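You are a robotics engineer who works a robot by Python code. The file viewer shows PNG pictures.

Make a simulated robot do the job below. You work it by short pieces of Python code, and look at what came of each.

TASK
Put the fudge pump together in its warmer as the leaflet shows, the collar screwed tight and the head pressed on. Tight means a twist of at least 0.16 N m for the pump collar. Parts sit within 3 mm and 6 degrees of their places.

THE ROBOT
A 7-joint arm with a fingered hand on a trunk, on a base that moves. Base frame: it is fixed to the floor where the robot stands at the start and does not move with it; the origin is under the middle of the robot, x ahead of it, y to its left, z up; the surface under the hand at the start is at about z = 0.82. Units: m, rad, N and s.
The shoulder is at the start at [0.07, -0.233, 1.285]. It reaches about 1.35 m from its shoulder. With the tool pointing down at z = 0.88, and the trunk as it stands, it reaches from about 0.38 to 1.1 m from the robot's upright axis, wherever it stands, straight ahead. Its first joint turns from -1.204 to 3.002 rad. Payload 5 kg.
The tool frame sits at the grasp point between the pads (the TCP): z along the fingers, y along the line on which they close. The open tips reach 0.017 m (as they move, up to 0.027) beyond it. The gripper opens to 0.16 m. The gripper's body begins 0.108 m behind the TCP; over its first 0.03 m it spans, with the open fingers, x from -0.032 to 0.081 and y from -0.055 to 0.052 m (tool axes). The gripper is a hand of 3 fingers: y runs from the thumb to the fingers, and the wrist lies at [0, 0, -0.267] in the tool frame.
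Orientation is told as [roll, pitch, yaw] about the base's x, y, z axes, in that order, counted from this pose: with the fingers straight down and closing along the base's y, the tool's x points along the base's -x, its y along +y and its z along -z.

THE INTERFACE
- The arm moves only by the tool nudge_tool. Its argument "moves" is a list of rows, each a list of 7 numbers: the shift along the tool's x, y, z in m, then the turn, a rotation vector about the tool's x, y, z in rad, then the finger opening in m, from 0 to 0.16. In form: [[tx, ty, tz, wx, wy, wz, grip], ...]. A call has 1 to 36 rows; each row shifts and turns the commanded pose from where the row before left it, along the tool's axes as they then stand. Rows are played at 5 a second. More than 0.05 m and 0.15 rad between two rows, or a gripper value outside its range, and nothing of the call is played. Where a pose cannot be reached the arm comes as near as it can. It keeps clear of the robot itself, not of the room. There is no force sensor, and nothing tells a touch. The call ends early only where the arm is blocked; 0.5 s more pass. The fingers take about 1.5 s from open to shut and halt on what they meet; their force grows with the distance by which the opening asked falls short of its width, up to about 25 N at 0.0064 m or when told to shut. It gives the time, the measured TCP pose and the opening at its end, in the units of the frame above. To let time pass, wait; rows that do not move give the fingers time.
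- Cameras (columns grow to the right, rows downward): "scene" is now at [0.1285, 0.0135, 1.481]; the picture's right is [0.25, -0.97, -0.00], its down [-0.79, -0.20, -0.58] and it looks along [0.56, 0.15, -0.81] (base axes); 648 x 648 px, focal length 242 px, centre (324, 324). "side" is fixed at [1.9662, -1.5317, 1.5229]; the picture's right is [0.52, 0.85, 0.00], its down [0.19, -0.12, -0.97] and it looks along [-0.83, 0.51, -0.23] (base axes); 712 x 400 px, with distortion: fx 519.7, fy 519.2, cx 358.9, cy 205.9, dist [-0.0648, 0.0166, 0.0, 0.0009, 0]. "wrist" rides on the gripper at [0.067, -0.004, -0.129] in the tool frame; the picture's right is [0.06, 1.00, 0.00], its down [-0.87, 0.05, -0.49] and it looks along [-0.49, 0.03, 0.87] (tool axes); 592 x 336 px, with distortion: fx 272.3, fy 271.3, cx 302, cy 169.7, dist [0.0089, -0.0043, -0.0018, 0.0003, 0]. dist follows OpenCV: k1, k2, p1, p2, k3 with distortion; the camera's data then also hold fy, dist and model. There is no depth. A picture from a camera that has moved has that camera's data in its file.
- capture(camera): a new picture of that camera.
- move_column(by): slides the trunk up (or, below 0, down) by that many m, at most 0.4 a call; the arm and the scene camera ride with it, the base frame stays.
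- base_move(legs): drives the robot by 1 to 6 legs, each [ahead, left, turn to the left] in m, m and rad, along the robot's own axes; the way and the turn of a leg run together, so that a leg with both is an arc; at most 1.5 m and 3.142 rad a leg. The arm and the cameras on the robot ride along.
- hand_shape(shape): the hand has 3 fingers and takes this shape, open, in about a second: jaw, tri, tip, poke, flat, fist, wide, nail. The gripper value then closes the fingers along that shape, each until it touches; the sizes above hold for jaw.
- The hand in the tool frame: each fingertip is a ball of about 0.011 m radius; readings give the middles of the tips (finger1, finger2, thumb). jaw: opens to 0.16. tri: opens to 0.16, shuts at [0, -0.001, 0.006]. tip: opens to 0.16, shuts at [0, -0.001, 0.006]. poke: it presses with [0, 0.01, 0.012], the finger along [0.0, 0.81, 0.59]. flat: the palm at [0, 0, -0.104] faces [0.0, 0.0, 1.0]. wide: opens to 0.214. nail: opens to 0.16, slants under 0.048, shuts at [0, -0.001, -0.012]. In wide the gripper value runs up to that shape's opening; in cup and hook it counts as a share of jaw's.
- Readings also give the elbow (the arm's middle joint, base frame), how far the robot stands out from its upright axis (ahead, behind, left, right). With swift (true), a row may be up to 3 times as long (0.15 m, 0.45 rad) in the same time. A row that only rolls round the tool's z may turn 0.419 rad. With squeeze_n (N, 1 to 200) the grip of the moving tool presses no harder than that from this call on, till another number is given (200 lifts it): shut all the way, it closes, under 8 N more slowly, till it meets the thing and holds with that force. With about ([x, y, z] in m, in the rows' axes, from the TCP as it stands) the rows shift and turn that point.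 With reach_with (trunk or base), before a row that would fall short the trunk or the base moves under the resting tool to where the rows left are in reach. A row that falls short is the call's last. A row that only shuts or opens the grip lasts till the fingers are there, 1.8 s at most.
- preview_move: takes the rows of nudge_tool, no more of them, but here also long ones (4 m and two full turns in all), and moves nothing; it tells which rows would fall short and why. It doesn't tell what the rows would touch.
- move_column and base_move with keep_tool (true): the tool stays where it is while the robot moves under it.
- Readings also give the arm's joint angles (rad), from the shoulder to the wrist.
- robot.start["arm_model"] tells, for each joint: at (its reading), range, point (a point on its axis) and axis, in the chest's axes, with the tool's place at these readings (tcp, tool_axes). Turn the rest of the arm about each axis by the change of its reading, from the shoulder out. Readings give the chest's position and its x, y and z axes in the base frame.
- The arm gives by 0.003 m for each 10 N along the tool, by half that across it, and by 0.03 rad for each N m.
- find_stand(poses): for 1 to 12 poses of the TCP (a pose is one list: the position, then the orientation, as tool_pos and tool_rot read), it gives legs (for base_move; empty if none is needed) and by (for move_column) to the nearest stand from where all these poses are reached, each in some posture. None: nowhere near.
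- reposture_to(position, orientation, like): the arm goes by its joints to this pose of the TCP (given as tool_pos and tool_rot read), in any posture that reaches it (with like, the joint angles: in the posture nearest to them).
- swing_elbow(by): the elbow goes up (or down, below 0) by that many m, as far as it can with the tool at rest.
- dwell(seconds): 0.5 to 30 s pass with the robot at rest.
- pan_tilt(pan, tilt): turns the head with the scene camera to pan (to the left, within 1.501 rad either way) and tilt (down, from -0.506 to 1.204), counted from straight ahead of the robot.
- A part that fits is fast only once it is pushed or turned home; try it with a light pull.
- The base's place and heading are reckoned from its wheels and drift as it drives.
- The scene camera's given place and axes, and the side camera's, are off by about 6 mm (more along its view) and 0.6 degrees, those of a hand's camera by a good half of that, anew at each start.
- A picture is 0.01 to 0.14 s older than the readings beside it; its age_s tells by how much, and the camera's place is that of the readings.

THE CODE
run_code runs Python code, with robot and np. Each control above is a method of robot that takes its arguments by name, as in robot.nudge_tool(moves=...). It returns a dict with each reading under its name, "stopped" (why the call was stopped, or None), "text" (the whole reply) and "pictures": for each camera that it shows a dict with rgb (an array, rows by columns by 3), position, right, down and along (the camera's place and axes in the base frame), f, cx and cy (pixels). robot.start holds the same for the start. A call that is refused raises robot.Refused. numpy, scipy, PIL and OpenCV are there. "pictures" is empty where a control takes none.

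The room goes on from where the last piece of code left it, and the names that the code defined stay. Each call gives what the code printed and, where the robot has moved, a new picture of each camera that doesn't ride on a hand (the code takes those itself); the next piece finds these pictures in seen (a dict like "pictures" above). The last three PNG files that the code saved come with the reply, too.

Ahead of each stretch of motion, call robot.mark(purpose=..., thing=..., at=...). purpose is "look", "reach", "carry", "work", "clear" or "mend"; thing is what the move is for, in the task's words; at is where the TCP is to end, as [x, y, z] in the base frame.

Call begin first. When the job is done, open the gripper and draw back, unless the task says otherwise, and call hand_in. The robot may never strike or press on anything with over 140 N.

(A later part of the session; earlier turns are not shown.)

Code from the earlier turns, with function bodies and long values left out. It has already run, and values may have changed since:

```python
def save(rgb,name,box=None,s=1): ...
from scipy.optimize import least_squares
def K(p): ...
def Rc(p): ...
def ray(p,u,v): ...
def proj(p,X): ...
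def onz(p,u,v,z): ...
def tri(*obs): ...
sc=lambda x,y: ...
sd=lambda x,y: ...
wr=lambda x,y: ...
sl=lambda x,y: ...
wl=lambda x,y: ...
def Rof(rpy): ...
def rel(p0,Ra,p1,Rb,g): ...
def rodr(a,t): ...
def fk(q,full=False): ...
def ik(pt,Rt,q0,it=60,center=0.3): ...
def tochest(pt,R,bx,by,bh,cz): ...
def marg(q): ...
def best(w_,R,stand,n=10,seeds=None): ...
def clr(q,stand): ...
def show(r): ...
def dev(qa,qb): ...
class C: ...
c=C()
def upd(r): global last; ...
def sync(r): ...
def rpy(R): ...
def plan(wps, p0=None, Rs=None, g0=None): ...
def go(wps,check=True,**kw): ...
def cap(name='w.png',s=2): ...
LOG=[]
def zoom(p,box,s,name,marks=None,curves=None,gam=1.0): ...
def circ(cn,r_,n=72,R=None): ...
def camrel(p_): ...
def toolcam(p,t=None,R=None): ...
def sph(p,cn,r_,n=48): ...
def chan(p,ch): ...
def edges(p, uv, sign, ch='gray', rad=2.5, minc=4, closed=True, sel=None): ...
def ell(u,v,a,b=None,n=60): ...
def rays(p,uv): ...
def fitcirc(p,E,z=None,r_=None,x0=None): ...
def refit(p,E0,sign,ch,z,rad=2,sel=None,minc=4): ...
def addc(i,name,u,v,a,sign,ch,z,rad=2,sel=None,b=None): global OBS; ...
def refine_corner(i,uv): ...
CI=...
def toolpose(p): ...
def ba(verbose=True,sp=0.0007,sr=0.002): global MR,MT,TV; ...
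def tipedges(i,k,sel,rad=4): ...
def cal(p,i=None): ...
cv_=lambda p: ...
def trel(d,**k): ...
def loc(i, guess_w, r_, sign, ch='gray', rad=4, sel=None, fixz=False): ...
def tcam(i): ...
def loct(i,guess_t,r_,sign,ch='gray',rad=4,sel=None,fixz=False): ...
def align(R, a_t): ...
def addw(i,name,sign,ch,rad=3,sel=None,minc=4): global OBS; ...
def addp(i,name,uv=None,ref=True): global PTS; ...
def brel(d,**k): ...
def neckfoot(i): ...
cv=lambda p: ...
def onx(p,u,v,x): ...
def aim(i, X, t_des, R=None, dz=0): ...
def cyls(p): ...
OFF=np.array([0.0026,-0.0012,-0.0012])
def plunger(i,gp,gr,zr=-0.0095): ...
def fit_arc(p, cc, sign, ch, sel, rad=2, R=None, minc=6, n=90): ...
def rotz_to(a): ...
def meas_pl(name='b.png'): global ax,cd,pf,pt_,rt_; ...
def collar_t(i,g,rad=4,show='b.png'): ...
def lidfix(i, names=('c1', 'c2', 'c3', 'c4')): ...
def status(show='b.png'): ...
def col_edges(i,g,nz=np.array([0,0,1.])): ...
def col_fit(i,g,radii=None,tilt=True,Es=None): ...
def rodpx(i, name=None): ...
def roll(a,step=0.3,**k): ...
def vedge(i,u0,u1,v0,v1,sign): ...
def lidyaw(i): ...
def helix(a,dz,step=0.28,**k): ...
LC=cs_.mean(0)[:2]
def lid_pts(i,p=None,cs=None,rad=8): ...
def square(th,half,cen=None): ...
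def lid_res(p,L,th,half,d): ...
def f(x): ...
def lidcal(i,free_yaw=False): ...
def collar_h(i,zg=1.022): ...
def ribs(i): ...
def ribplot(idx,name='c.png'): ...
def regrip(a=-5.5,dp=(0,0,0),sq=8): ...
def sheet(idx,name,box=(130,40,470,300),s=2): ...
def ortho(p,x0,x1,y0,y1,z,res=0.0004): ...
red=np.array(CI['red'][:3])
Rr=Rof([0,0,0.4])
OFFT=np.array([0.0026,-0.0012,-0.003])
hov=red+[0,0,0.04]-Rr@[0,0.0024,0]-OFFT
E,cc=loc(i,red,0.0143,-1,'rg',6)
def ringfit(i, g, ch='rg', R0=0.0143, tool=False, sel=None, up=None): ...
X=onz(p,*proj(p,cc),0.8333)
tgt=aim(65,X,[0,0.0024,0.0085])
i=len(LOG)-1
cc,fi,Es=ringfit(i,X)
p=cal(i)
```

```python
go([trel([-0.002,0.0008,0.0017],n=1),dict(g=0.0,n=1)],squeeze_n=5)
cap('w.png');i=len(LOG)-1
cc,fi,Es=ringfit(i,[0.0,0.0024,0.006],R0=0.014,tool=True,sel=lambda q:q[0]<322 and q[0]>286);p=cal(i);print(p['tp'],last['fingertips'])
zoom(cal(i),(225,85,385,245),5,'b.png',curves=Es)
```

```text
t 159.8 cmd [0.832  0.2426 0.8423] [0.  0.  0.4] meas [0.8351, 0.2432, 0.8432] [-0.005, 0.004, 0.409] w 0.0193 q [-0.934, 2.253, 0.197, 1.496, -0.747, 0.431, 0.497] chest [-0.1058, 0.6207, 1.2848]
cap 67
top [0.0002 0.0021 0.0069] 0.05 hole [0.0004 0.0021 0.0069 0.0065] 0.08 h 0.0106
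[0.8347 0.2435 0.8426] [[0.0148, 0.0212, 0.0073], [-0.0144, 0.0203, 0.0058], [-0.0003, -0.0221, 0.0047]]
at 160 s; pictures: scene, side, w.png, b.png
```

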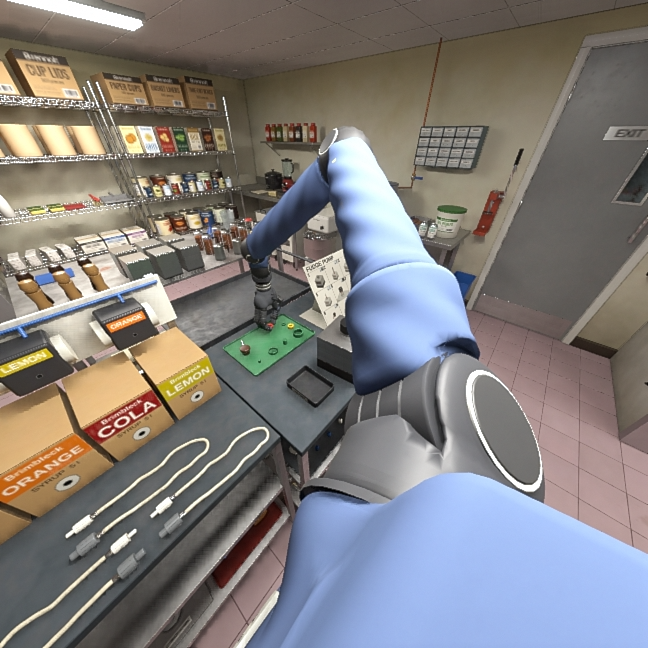

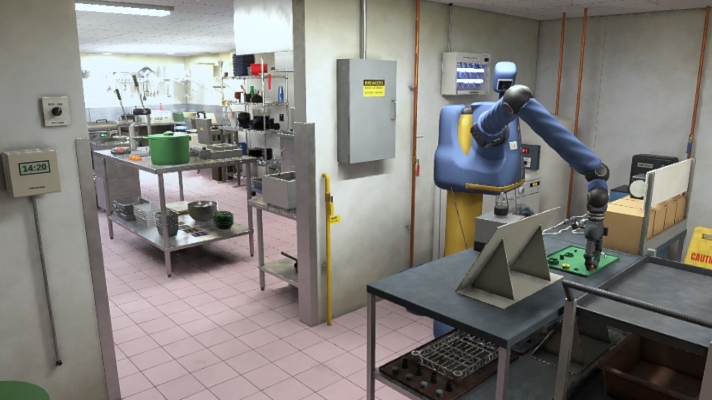

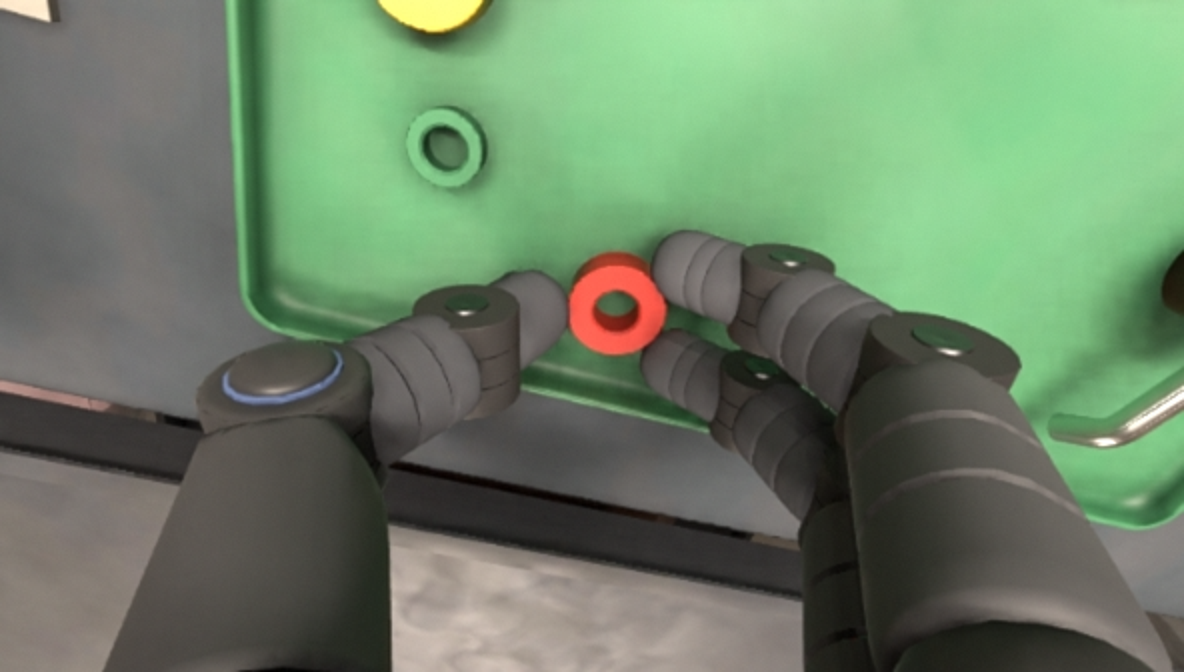

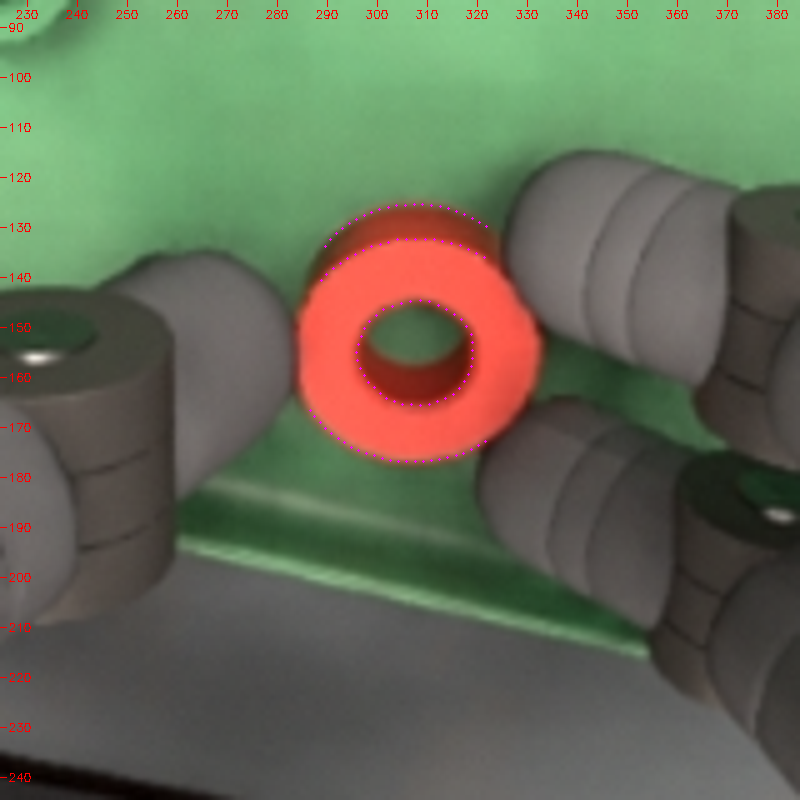

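```python
robot.mark(purpose='carry',thing='red ring',at=[0.470,0.119,1.035])
go([brel([0,0,0.016],n=2),brel([-0.004,-0.001,0.05],n=2)])
cap('w.png');i=len(LOG)-1
cc,fi,Es=ringfit(i,[0.0,0.0024,0.007],R0=0.014,tool=True,sel=lambda q:q[0]<322 and q[0]>286);p=cal(i);print(p['tp'],last['fingertips'])
zoom(cal(i),(225,85,385,245),5,'b.png',curves=Es)
```

```text
t 161.1 cmd [0.828  0.2416 0.8923] [0.  0.  0.4] meas [0.8301, 0.2445, 0.8903] [-0.004, 0.004, 0.409] w 0.0185 q [-0.84, 2.253, 0.169, 1.527, -0.799, 0.459, 0.483] chest [-0.1056, 0.6208, 1.2847]
cap 68
top [0.0001 0.0022 0.0066] 0.18 hole [0.0003 0.0023 0.0066 0.0066] 0.09 h 0.0104
[0.83   0.2444 0.89  ] [[0.015, 0.0208, 0.0061], [-0.0147, 0.0207, 0.006], [-0.0001, -0.0201, 0.005]]
at 161 s; pictures: scene, side, w.png, b.png
```

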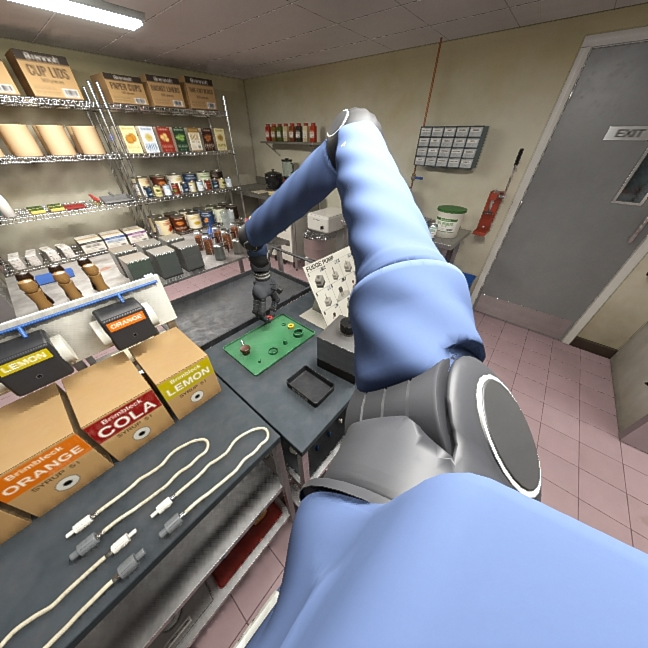

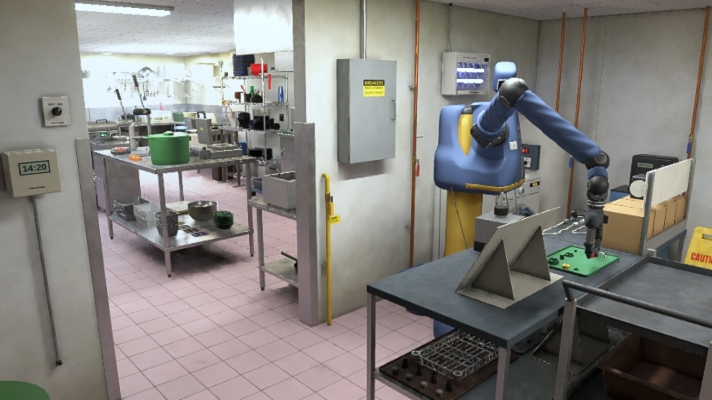

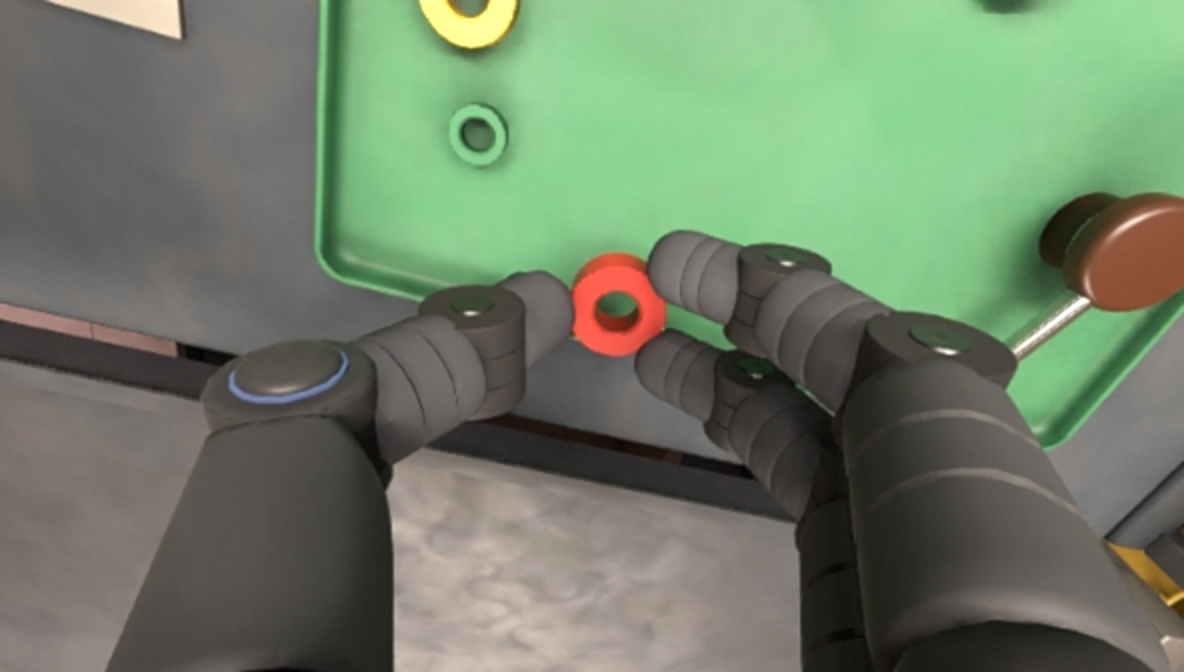

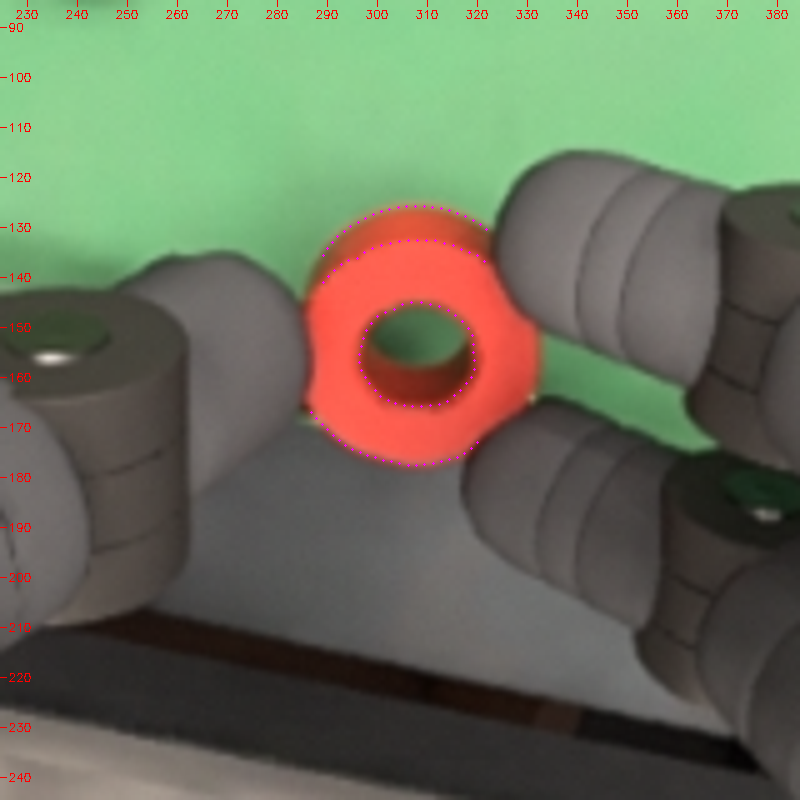

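```python
rt=np.array([0.0002,0.0022,0.0066])
hov=np.array([LC[0],LC[1],1.138])-Rr@[rt[0],rt[1],0]-OFF
go([dict(p=[0.79,0.232,0.955],v=0.036),dict(p=[0.62,0.172,1.10],v=0.04),dict(p=hov+[0.035,0.012,0.004],v=0.04),dict(p=hov,n=2),dict(n=1)])
cap('w.png');i=len(LOG)-1
cc,fi,Es=ringfit(i,rt,R0=0.014,tool=True,sel=lambda q:q[0]<322 and q[0]>290);p=lidcal(i);print(p['tp'],p['d'],p['nl'],last['fingertips'])
zoom(p,(245,65,365,185),8,'b.png',curves=[proj(p,circ([LC[0],LC[1],1.076],0.00575,30)),proj(p,circ([LC[0],LC[1],1.0143],0.029,90))])
```

```text
t 164.7 cmd [0.4687 0.1185 1.1392] [0.  0.  0.4] meas [0.4729, 0.1176, 1.1387] [-0.004, 0.004, 0.409] w 0.0185 q [0.454, 2.335, -0.607, 2.203, -1.133, 0.511, 0.323] chest [-0.1087, 0.6194, 1.2838]
cap 69
top [-0.0005  0.0023  0.0073] 0.23 hole [-0.0003  0.0023  0.0073  0.0065] 0.33 h 0.0109
[0.4716 0.1174 1.1381] [-0.0005  0.0001 -0.0007 -0.0005  0.0002  0.0003] [(0, 13), (1, 27), (2, 15), (3, 38)] [[0.015, 0.0208, 0.0061], [-0.0147, 0.0207, 0.006], [-0.0001, -0.0201, 0.005]]
at 165 s; pictures: scene, side, w.png, b.png
```

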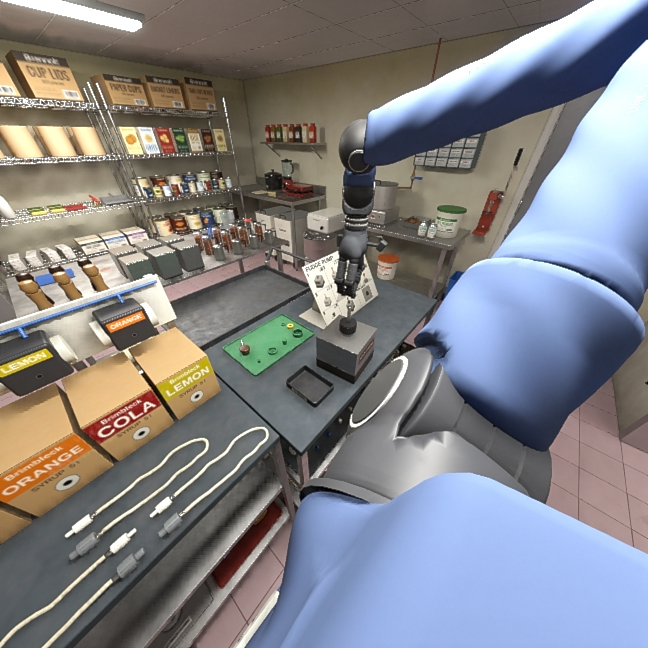

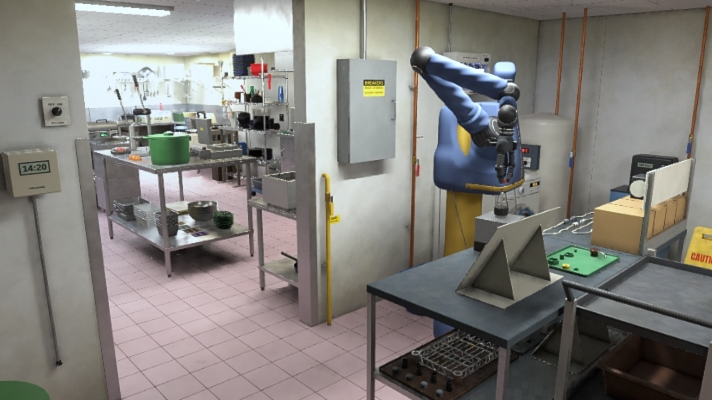

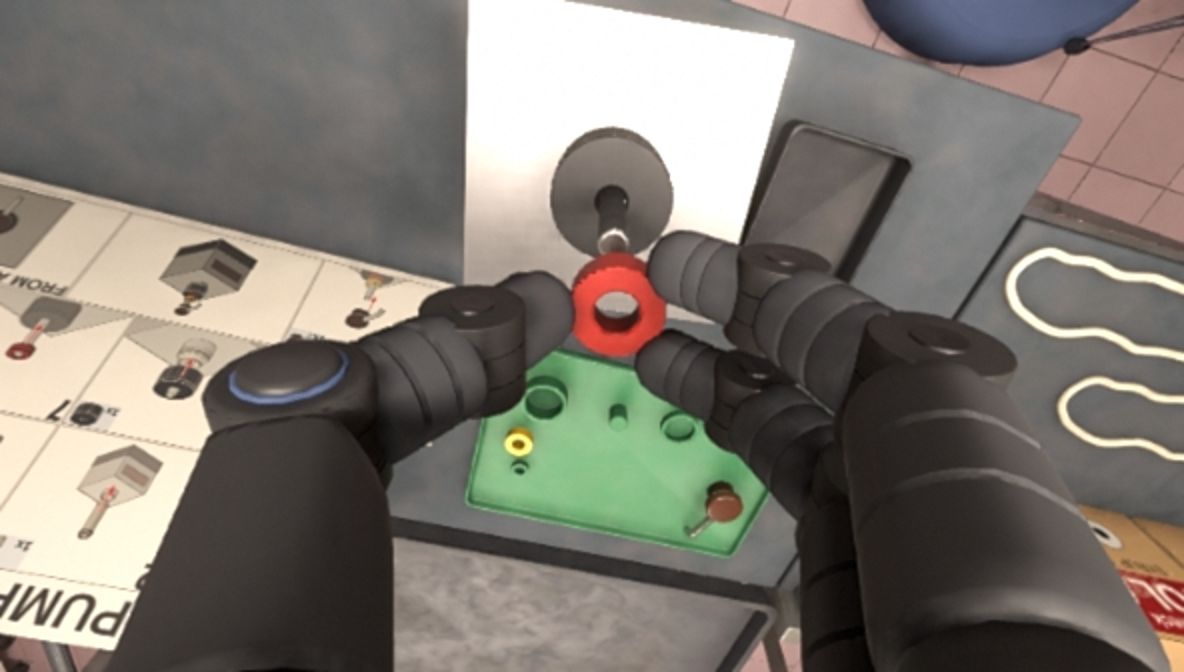

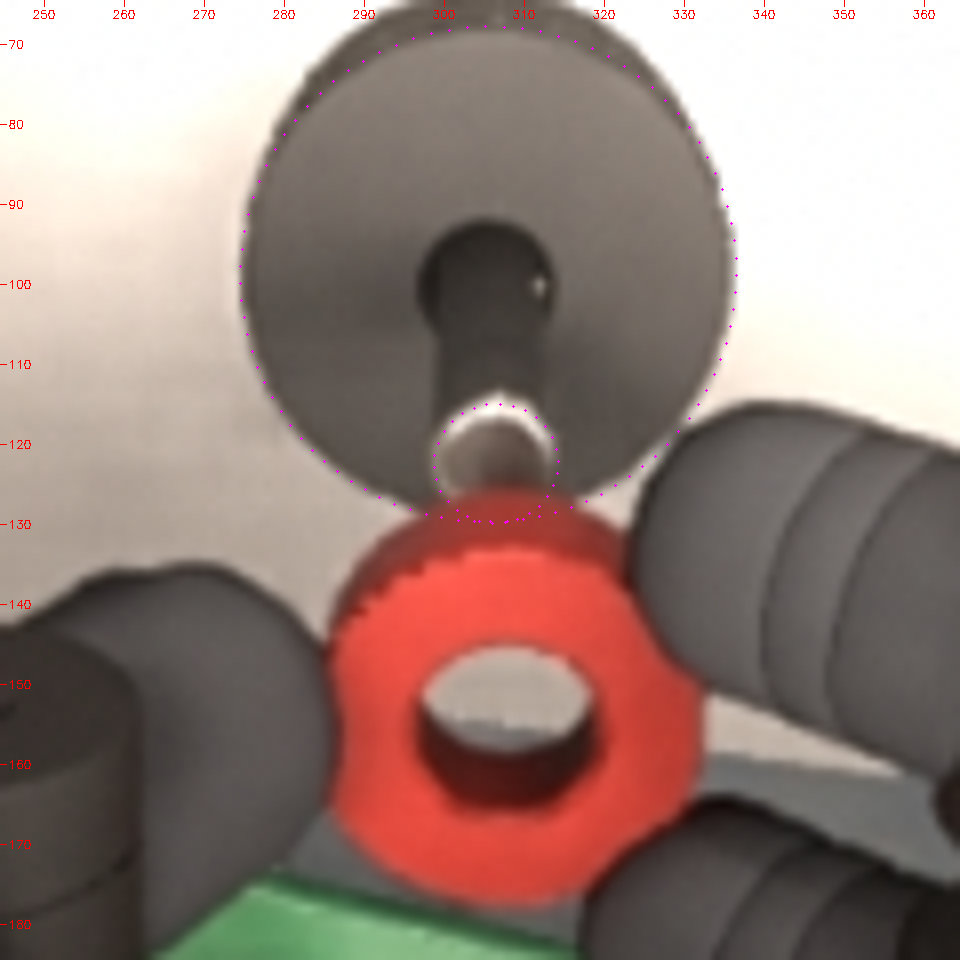

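```python
def aimL(i,X,t_des,dz=0):
    p=lidcal(i);want=np.array(X)-p['tR']@np.array(t_des)+[0,0,dz];return LOG[i]['cp']+(want-p['tp'])
ROD=np.array([LC[0],LC[1]-0.0001,1.0765]);rb=np.array([0.0001,0.0022,0.0172])
tgt=aimL(69,ROD,rb,0.005);print(tgt-c.p)
go([dict(p=tgt+[0,0,0.012],n=2),dict(p=tgt,n=2),dict(n=1)])
def ringcheck(ch='rg'):
    cap(None);i=len(LOG)-1;p=lidcal(i);print('tp',p['tp'],p['d'],p['nl'],'rod in tool',p['tR'].T@(ROD-p['tp']),'tilt',p['tR'].T@[0,0,-1])
    tc=tcam(i)
    zoom(p,(265,100,355,190),10,'b.png',curves=[proj(p,circ(ROD,0.00575,40)),proj(tc,circ(rb,0.0065,20)),proj(tc,circ(rb-[0,0,0.0105],0.014,60))])
    return i
i=ringcheck()
```

```text
[-0.0003 -0.0001 -0.0394]
t 166.0 cmd [0.4684 0.1184 1.0998] [0.  0.  0.4] meas [0.4723, 0.1188, 1.0986] [-0.005, 0.007, 0.41] w 0.0185 q [0.452, 2.288, -0.651, 2.224, -1.108, 0.438, 0.346] chest [-0.109, 0.6192, 1.2838]
cap 70
tp [0.4712 0.119  1.0983] [-0.0002  0.     -0.0002  0.0002 -0.0002 -0.0003] [(0, 12), (1, 27), (2, 6), (3, 33)] rod in tool [0.0007 0.0006 0.0218] tilt [-0.006   0.0042  1.    ]
at 166 s; pictures: scene, side, b.png
```

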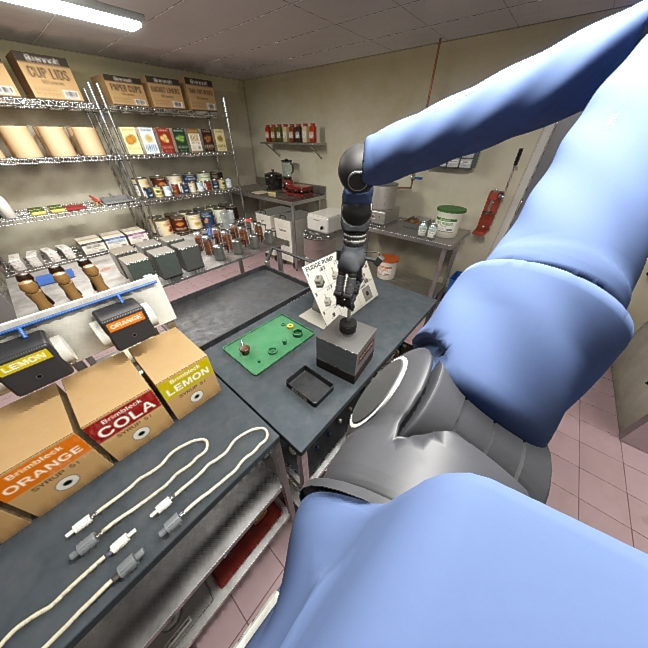

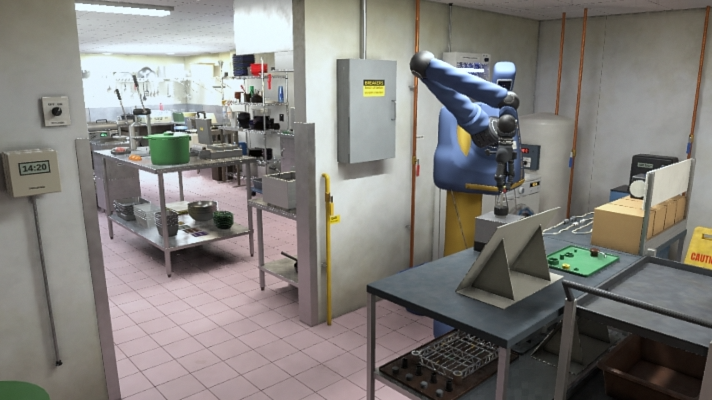

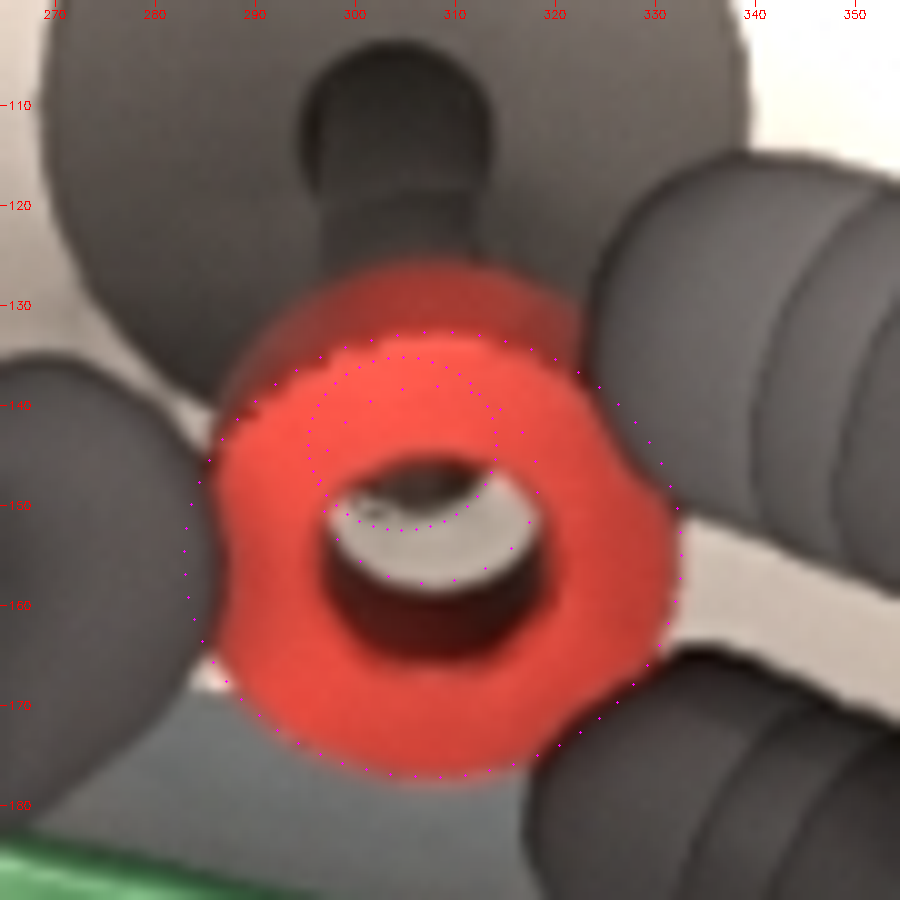

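```python
go([trel([0.0008,-0.0016,0.001],n=1),trel([0.0008,-0.0016,0.004],n=1),trel([0.0008,-0.0016,0.0095],n=2)])
i=ringcheck()
```

```text
t 167.2 cmd [0.4683 0.1166 1.0903] [0.  0.  0.4] meas [0.4712, 0.1181, 1.0893] [-0.005, 0.007, 0.41] w 0.0185 q [0.449, 2.281, -0.668, 2.229, -1.094, 0.421, 0.347] chest [-0.1096, 0.6198, 1.2837]
cap 71
tp [0.4703 0.1182 1.0893] [-0.0004 -0.0001  0.0002  0.0001 -0.0003 -0.0003] [(0, 13), (1, 25), (3, 32)] rod in tool [-0.0004  0.0009  0.0128] tilt [-0.0061  0.0037  1.    ]
at 167 s; pictures: scene, side, b.png
```

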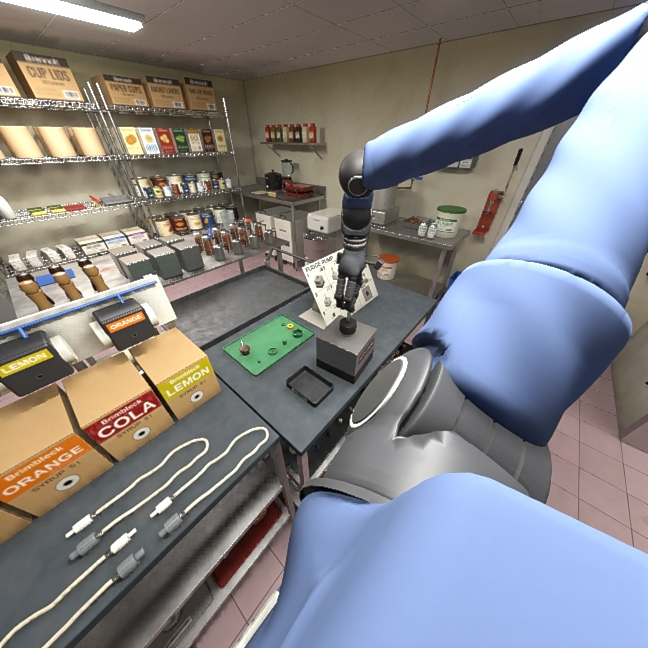

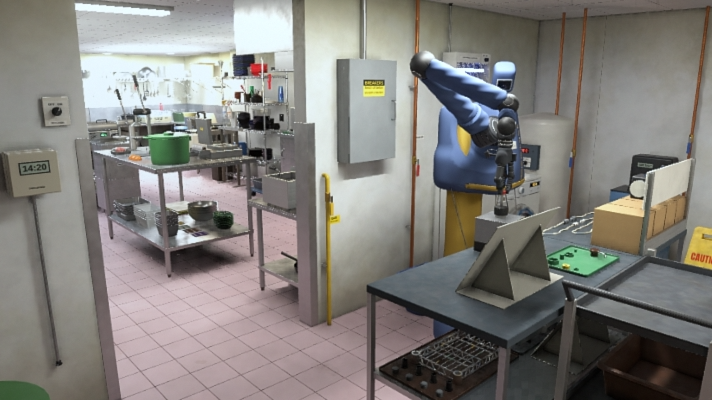

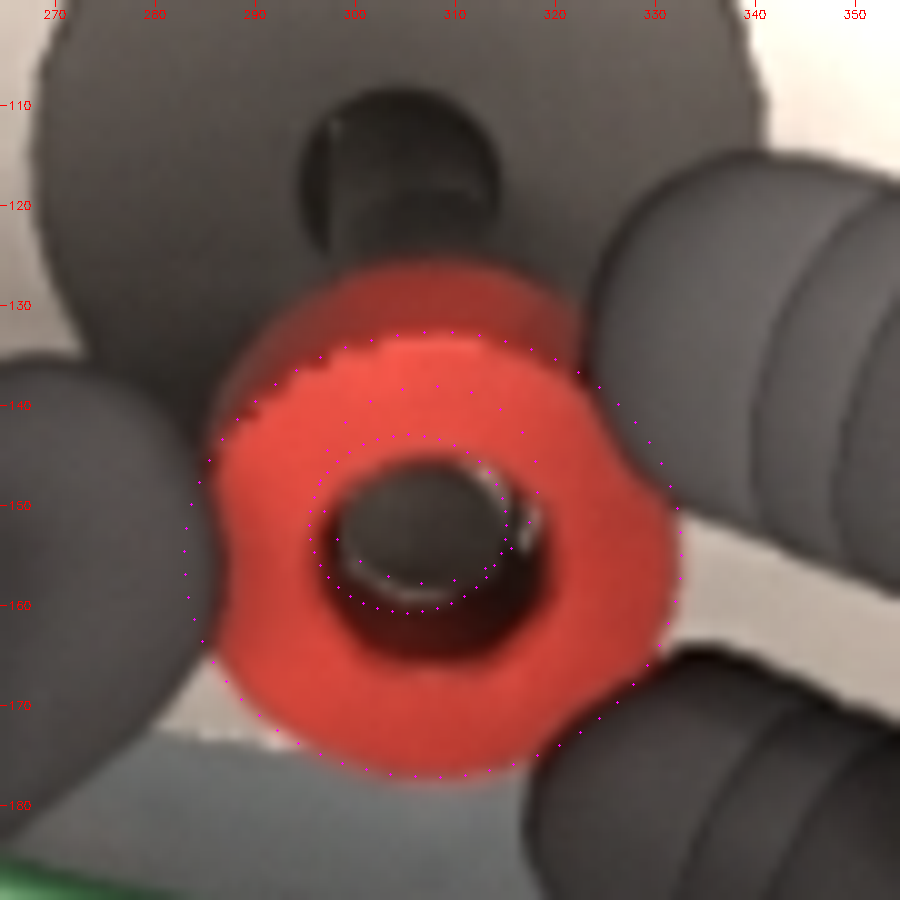

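```python
go([trel([0,-0.0011,0.008],n=1),trel([-0.0002,-0.0011,0.046],n=3),trel([-0.0002,-0.0011,0.055],n=2)])
i=ringcheck();p=lidcal(i);print(p['tR'].T@(np.r_[LC,1.0143]-p['tp']))
zoom(p,(225,85,385,265),5,'b.png',curves=[proj(p,circ(ROD,0.00575,40)),proj(p,circ([LC[0],LC[1],1.0143],0.029,90)),proj(tcam(i),circ(rb-[0,0,0.0105],0.014,60))])
```

```text
t 168.6 cmd [0.4689 0.1157 1.0353] [0.  0.  0.4] meas [0.4719, 0.1157, 1.0347] [-0.003, 0.007, 0.41] w 0.0185 q [0.438, 2.215, -0.737, 2.238, -1.058, 0.321, 0.358] chest [-0.1093, 0.6196, 1.2837]
cap 72
tp [0.471  0.1165 1.0343] [-0.0004  0.0002 -0.0006 -0.      0.0003 -0.0004] [(0, 11), (1, 18), (2, 18), (3, 28)] rod in tool [-0.0001  0.0027 -0.0422] tilt [-0.0065  0.0018  1.    ]
[-0.0006  0.0029  0.02  ]
at 169 s; pictures: scene, side, b.png
```

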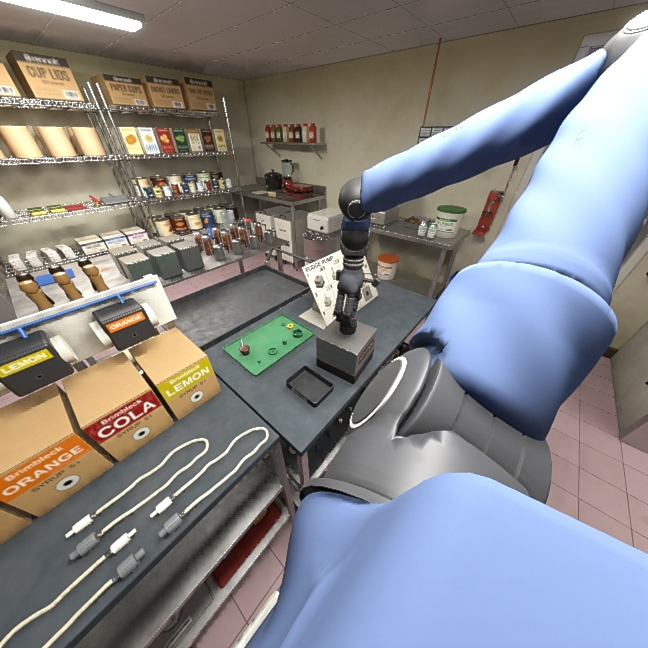

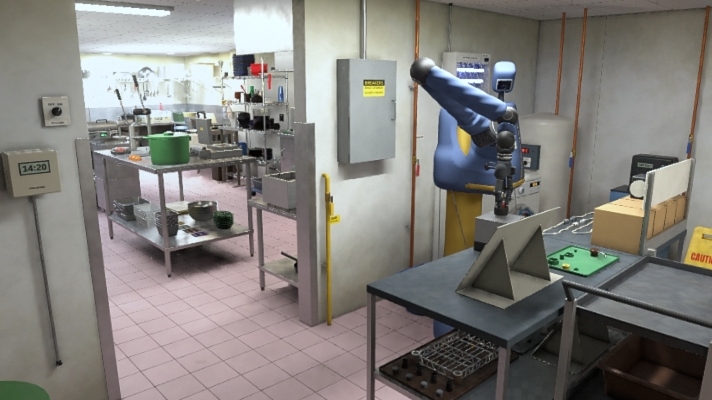

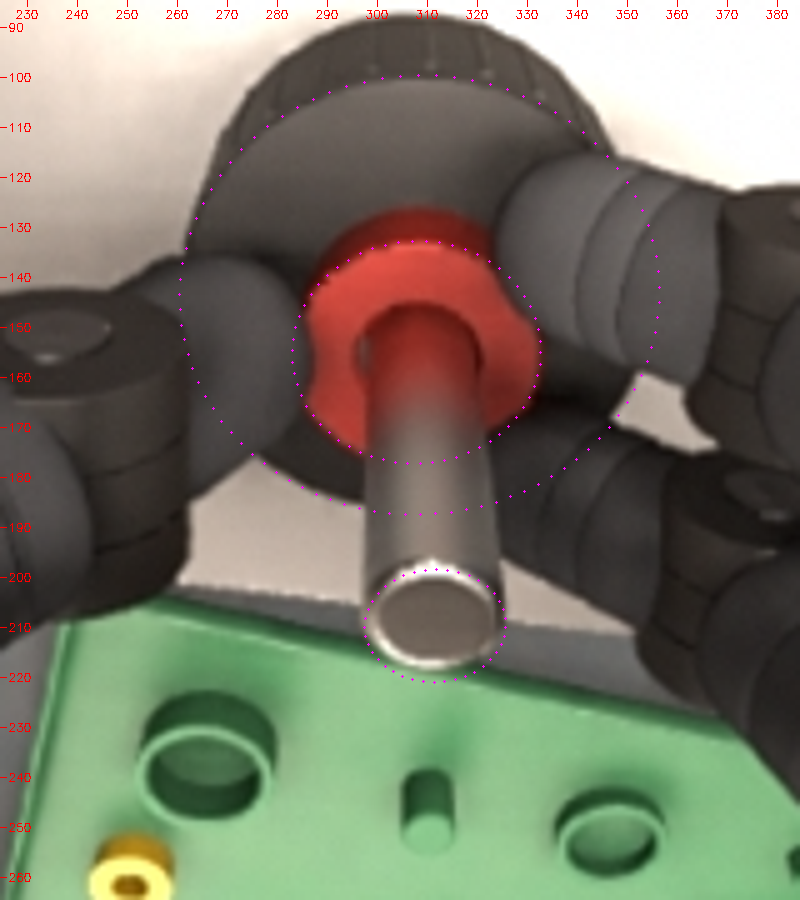

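```python
go([trel([0,0,0.0018],n=1),dict(g=0.038,n=1)])
robot.mark(purpose='clear',thing='red ring',at=[0.472,0.118,1.11])
go([brel([0,0,0.035],n=1),brel([0.001,0.0005,0.075],n=1)])
yel=np.array([0.7784,0.1738,0.835]);Ry=Rof([0,0,0.6])
hov=yel+[0,0,0.04]-Ry@[0,0.0022,0]-np.array([0.003,0.002,-0.002])
robot.mark(purpose='reach',thing='yellow ring',at=[0.779,0.172,0.842])
go([dict(p=[0.505,0.135,1.115],R=Rof([0,0,0.43]),n=1),dict(p=[0.62,0.185,1.05],R=Rof([0,0,0.5]),g=0.034),dict(p=hov+[-0.028,0.006,0.045],R=Rof([0,0,0.58]),g=0.032),dict(p=hov,R=Ry,n=2),dict(n=1)])
cap('w.png');i=len(LOG)-1
cc,fi,Es=ringfit(i,yel,'yb',R0=0.0143);p=cal(i);print(p['tp'],p['tR'].T@(cc-p['tp']))
zoom(p,(225,85,385,245),5,'b.png',curves=Es)
save(seen['side']['rgb'],'c.png',(460,160,560,260),8) if False else None
```

```text
t 170.3 cmd [0.4689 0.1157 1.0335] [0.  0.  0.4] meas [0.4721, 0.1161, 1.032] [-0.005, 0.007, 0.41] w 0.0403 q [0.436, 2.211, -0.738, 2.238, -1.056, 0.316, 0.36] chest [-0.1093, 0.6196, 1.2836]
t 171.7 cmd [0.4699 0.1162 1.1085] [0.  0.  0.4] meas [0.4715, 0.1175, 1.1099] [-0.005, 0.007, 0.41] w 0.0378 q [0.452, 2.299, -0.642, 2.217, -1.115, 0.456, 0.337] chest [-0.1097, 0.62, 1.2837]
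t 175.5 cmd [0.7766 0.17   0.877 ] [0.  0.  0.6] meas [0.7814, 0.1713, 0.8743] [0.001, 0.003, 0.604] w 0.0332 q [-0.724, 2.119, 0.084, 1.592, -0.848, 0.382, 0.182] chest [-0.1052, 0.6199, 1.2851]
cap 73
top [0.779  0.1732 0.8329] 0.1 hole [0.7789 0.1731 0.8329 0.0066] 0.15 h 0.0107
[0.7803 0.1724 0.8739] [0.0006 0.0013 0.041 ]
at 176 s; pictures: scene, side, w.png, b.png
```

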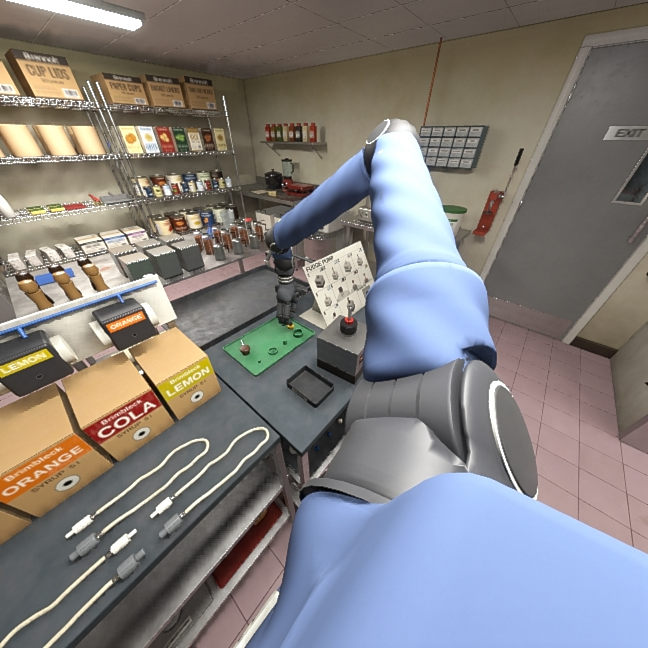

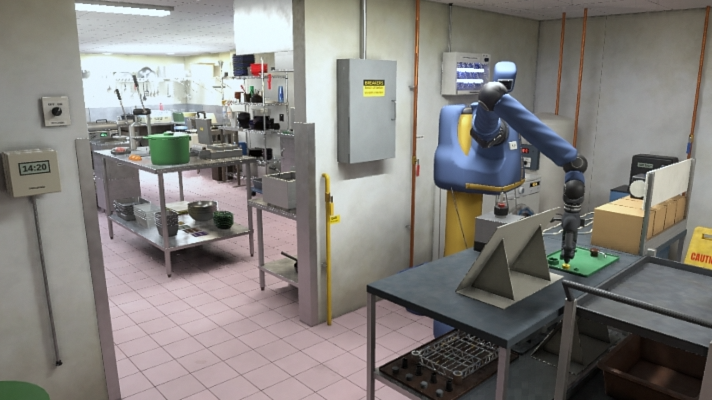

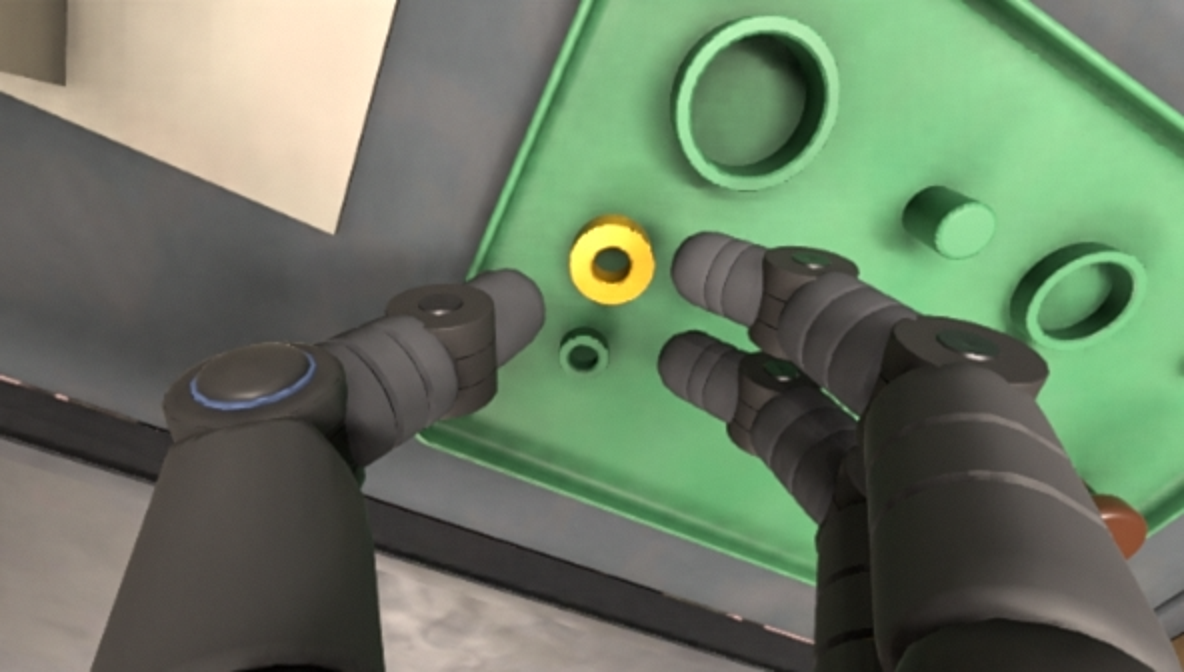

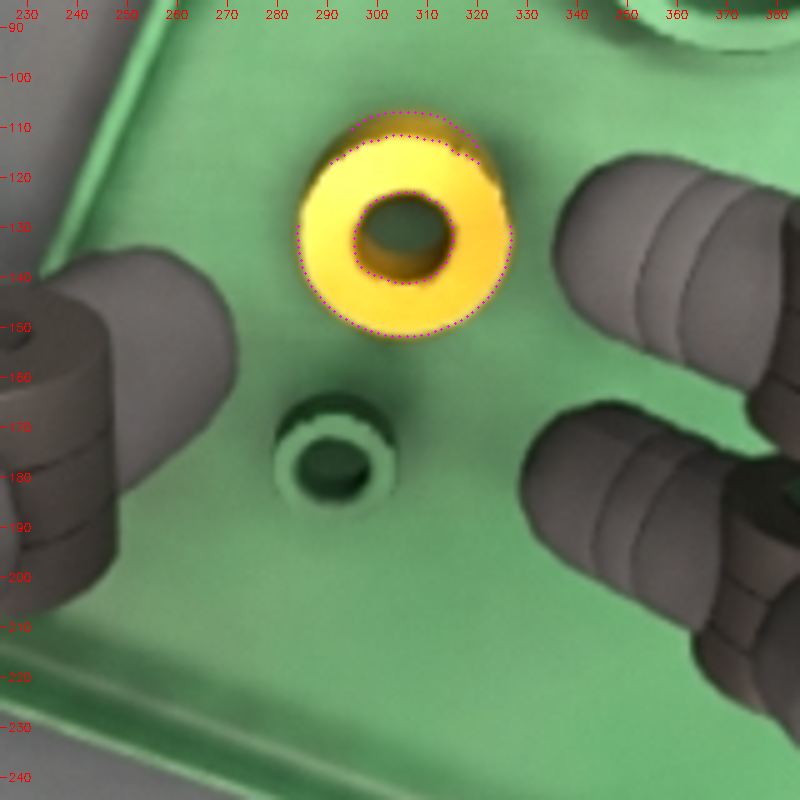

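```python
X=onz(p,*proj(p,cc),0.835);print(X,p['tR'].T@(X-p['tp']))
tgt=aim(73,X,[0.0005,0.0022,0.0082]);print(tgt-c.p)
go([dict(p=tgt+[0,0,0.012],n=2),dict(p=tgt,n=2),dict(n=1)])
cap('w.png');i=len(LOG)-1
cc,fi,Es=ringfit(i,[0,0.002,0.008],'yb',R0=0.014,tool=True);p=cal(i);print(p['tp'],last['fingertips'])
zoom(p,(225,85,385,245),5,'b.png',curves=Es)
```

```text
[0.7783 0.1727 0.835 ] [0.0014 0.0012 0.0389]
[-0.0003 -0.0013 -0.0307]
t 176.7 cmd [0.7764 0.1687 0.8463] [0.  0.  0.6] meas [0.7791, 0.1706, 0.8448] [-0.001, 0.004, 0.604] w 0.0329 q [-0.782, 2.112, 0.101, 1.58, -0.812, 0.361, 0.188] chest [-0.1053, 0.6202, 1.2852]
cap 74
top [0.0007 0.002  0.0089] 0.07 hole [0.0009 0.002  0.0089 0.0064] 0.07 h 0.0105
[0.7792 0.1708 0.8449] [[0.0149, 0.0272, 0.0058], [-0.0152, 0.0272, 0.0057], [-0.0001, -0.0282, 0.0057]]
at 177 s; pictures: scene, side, w.png, b.png
```

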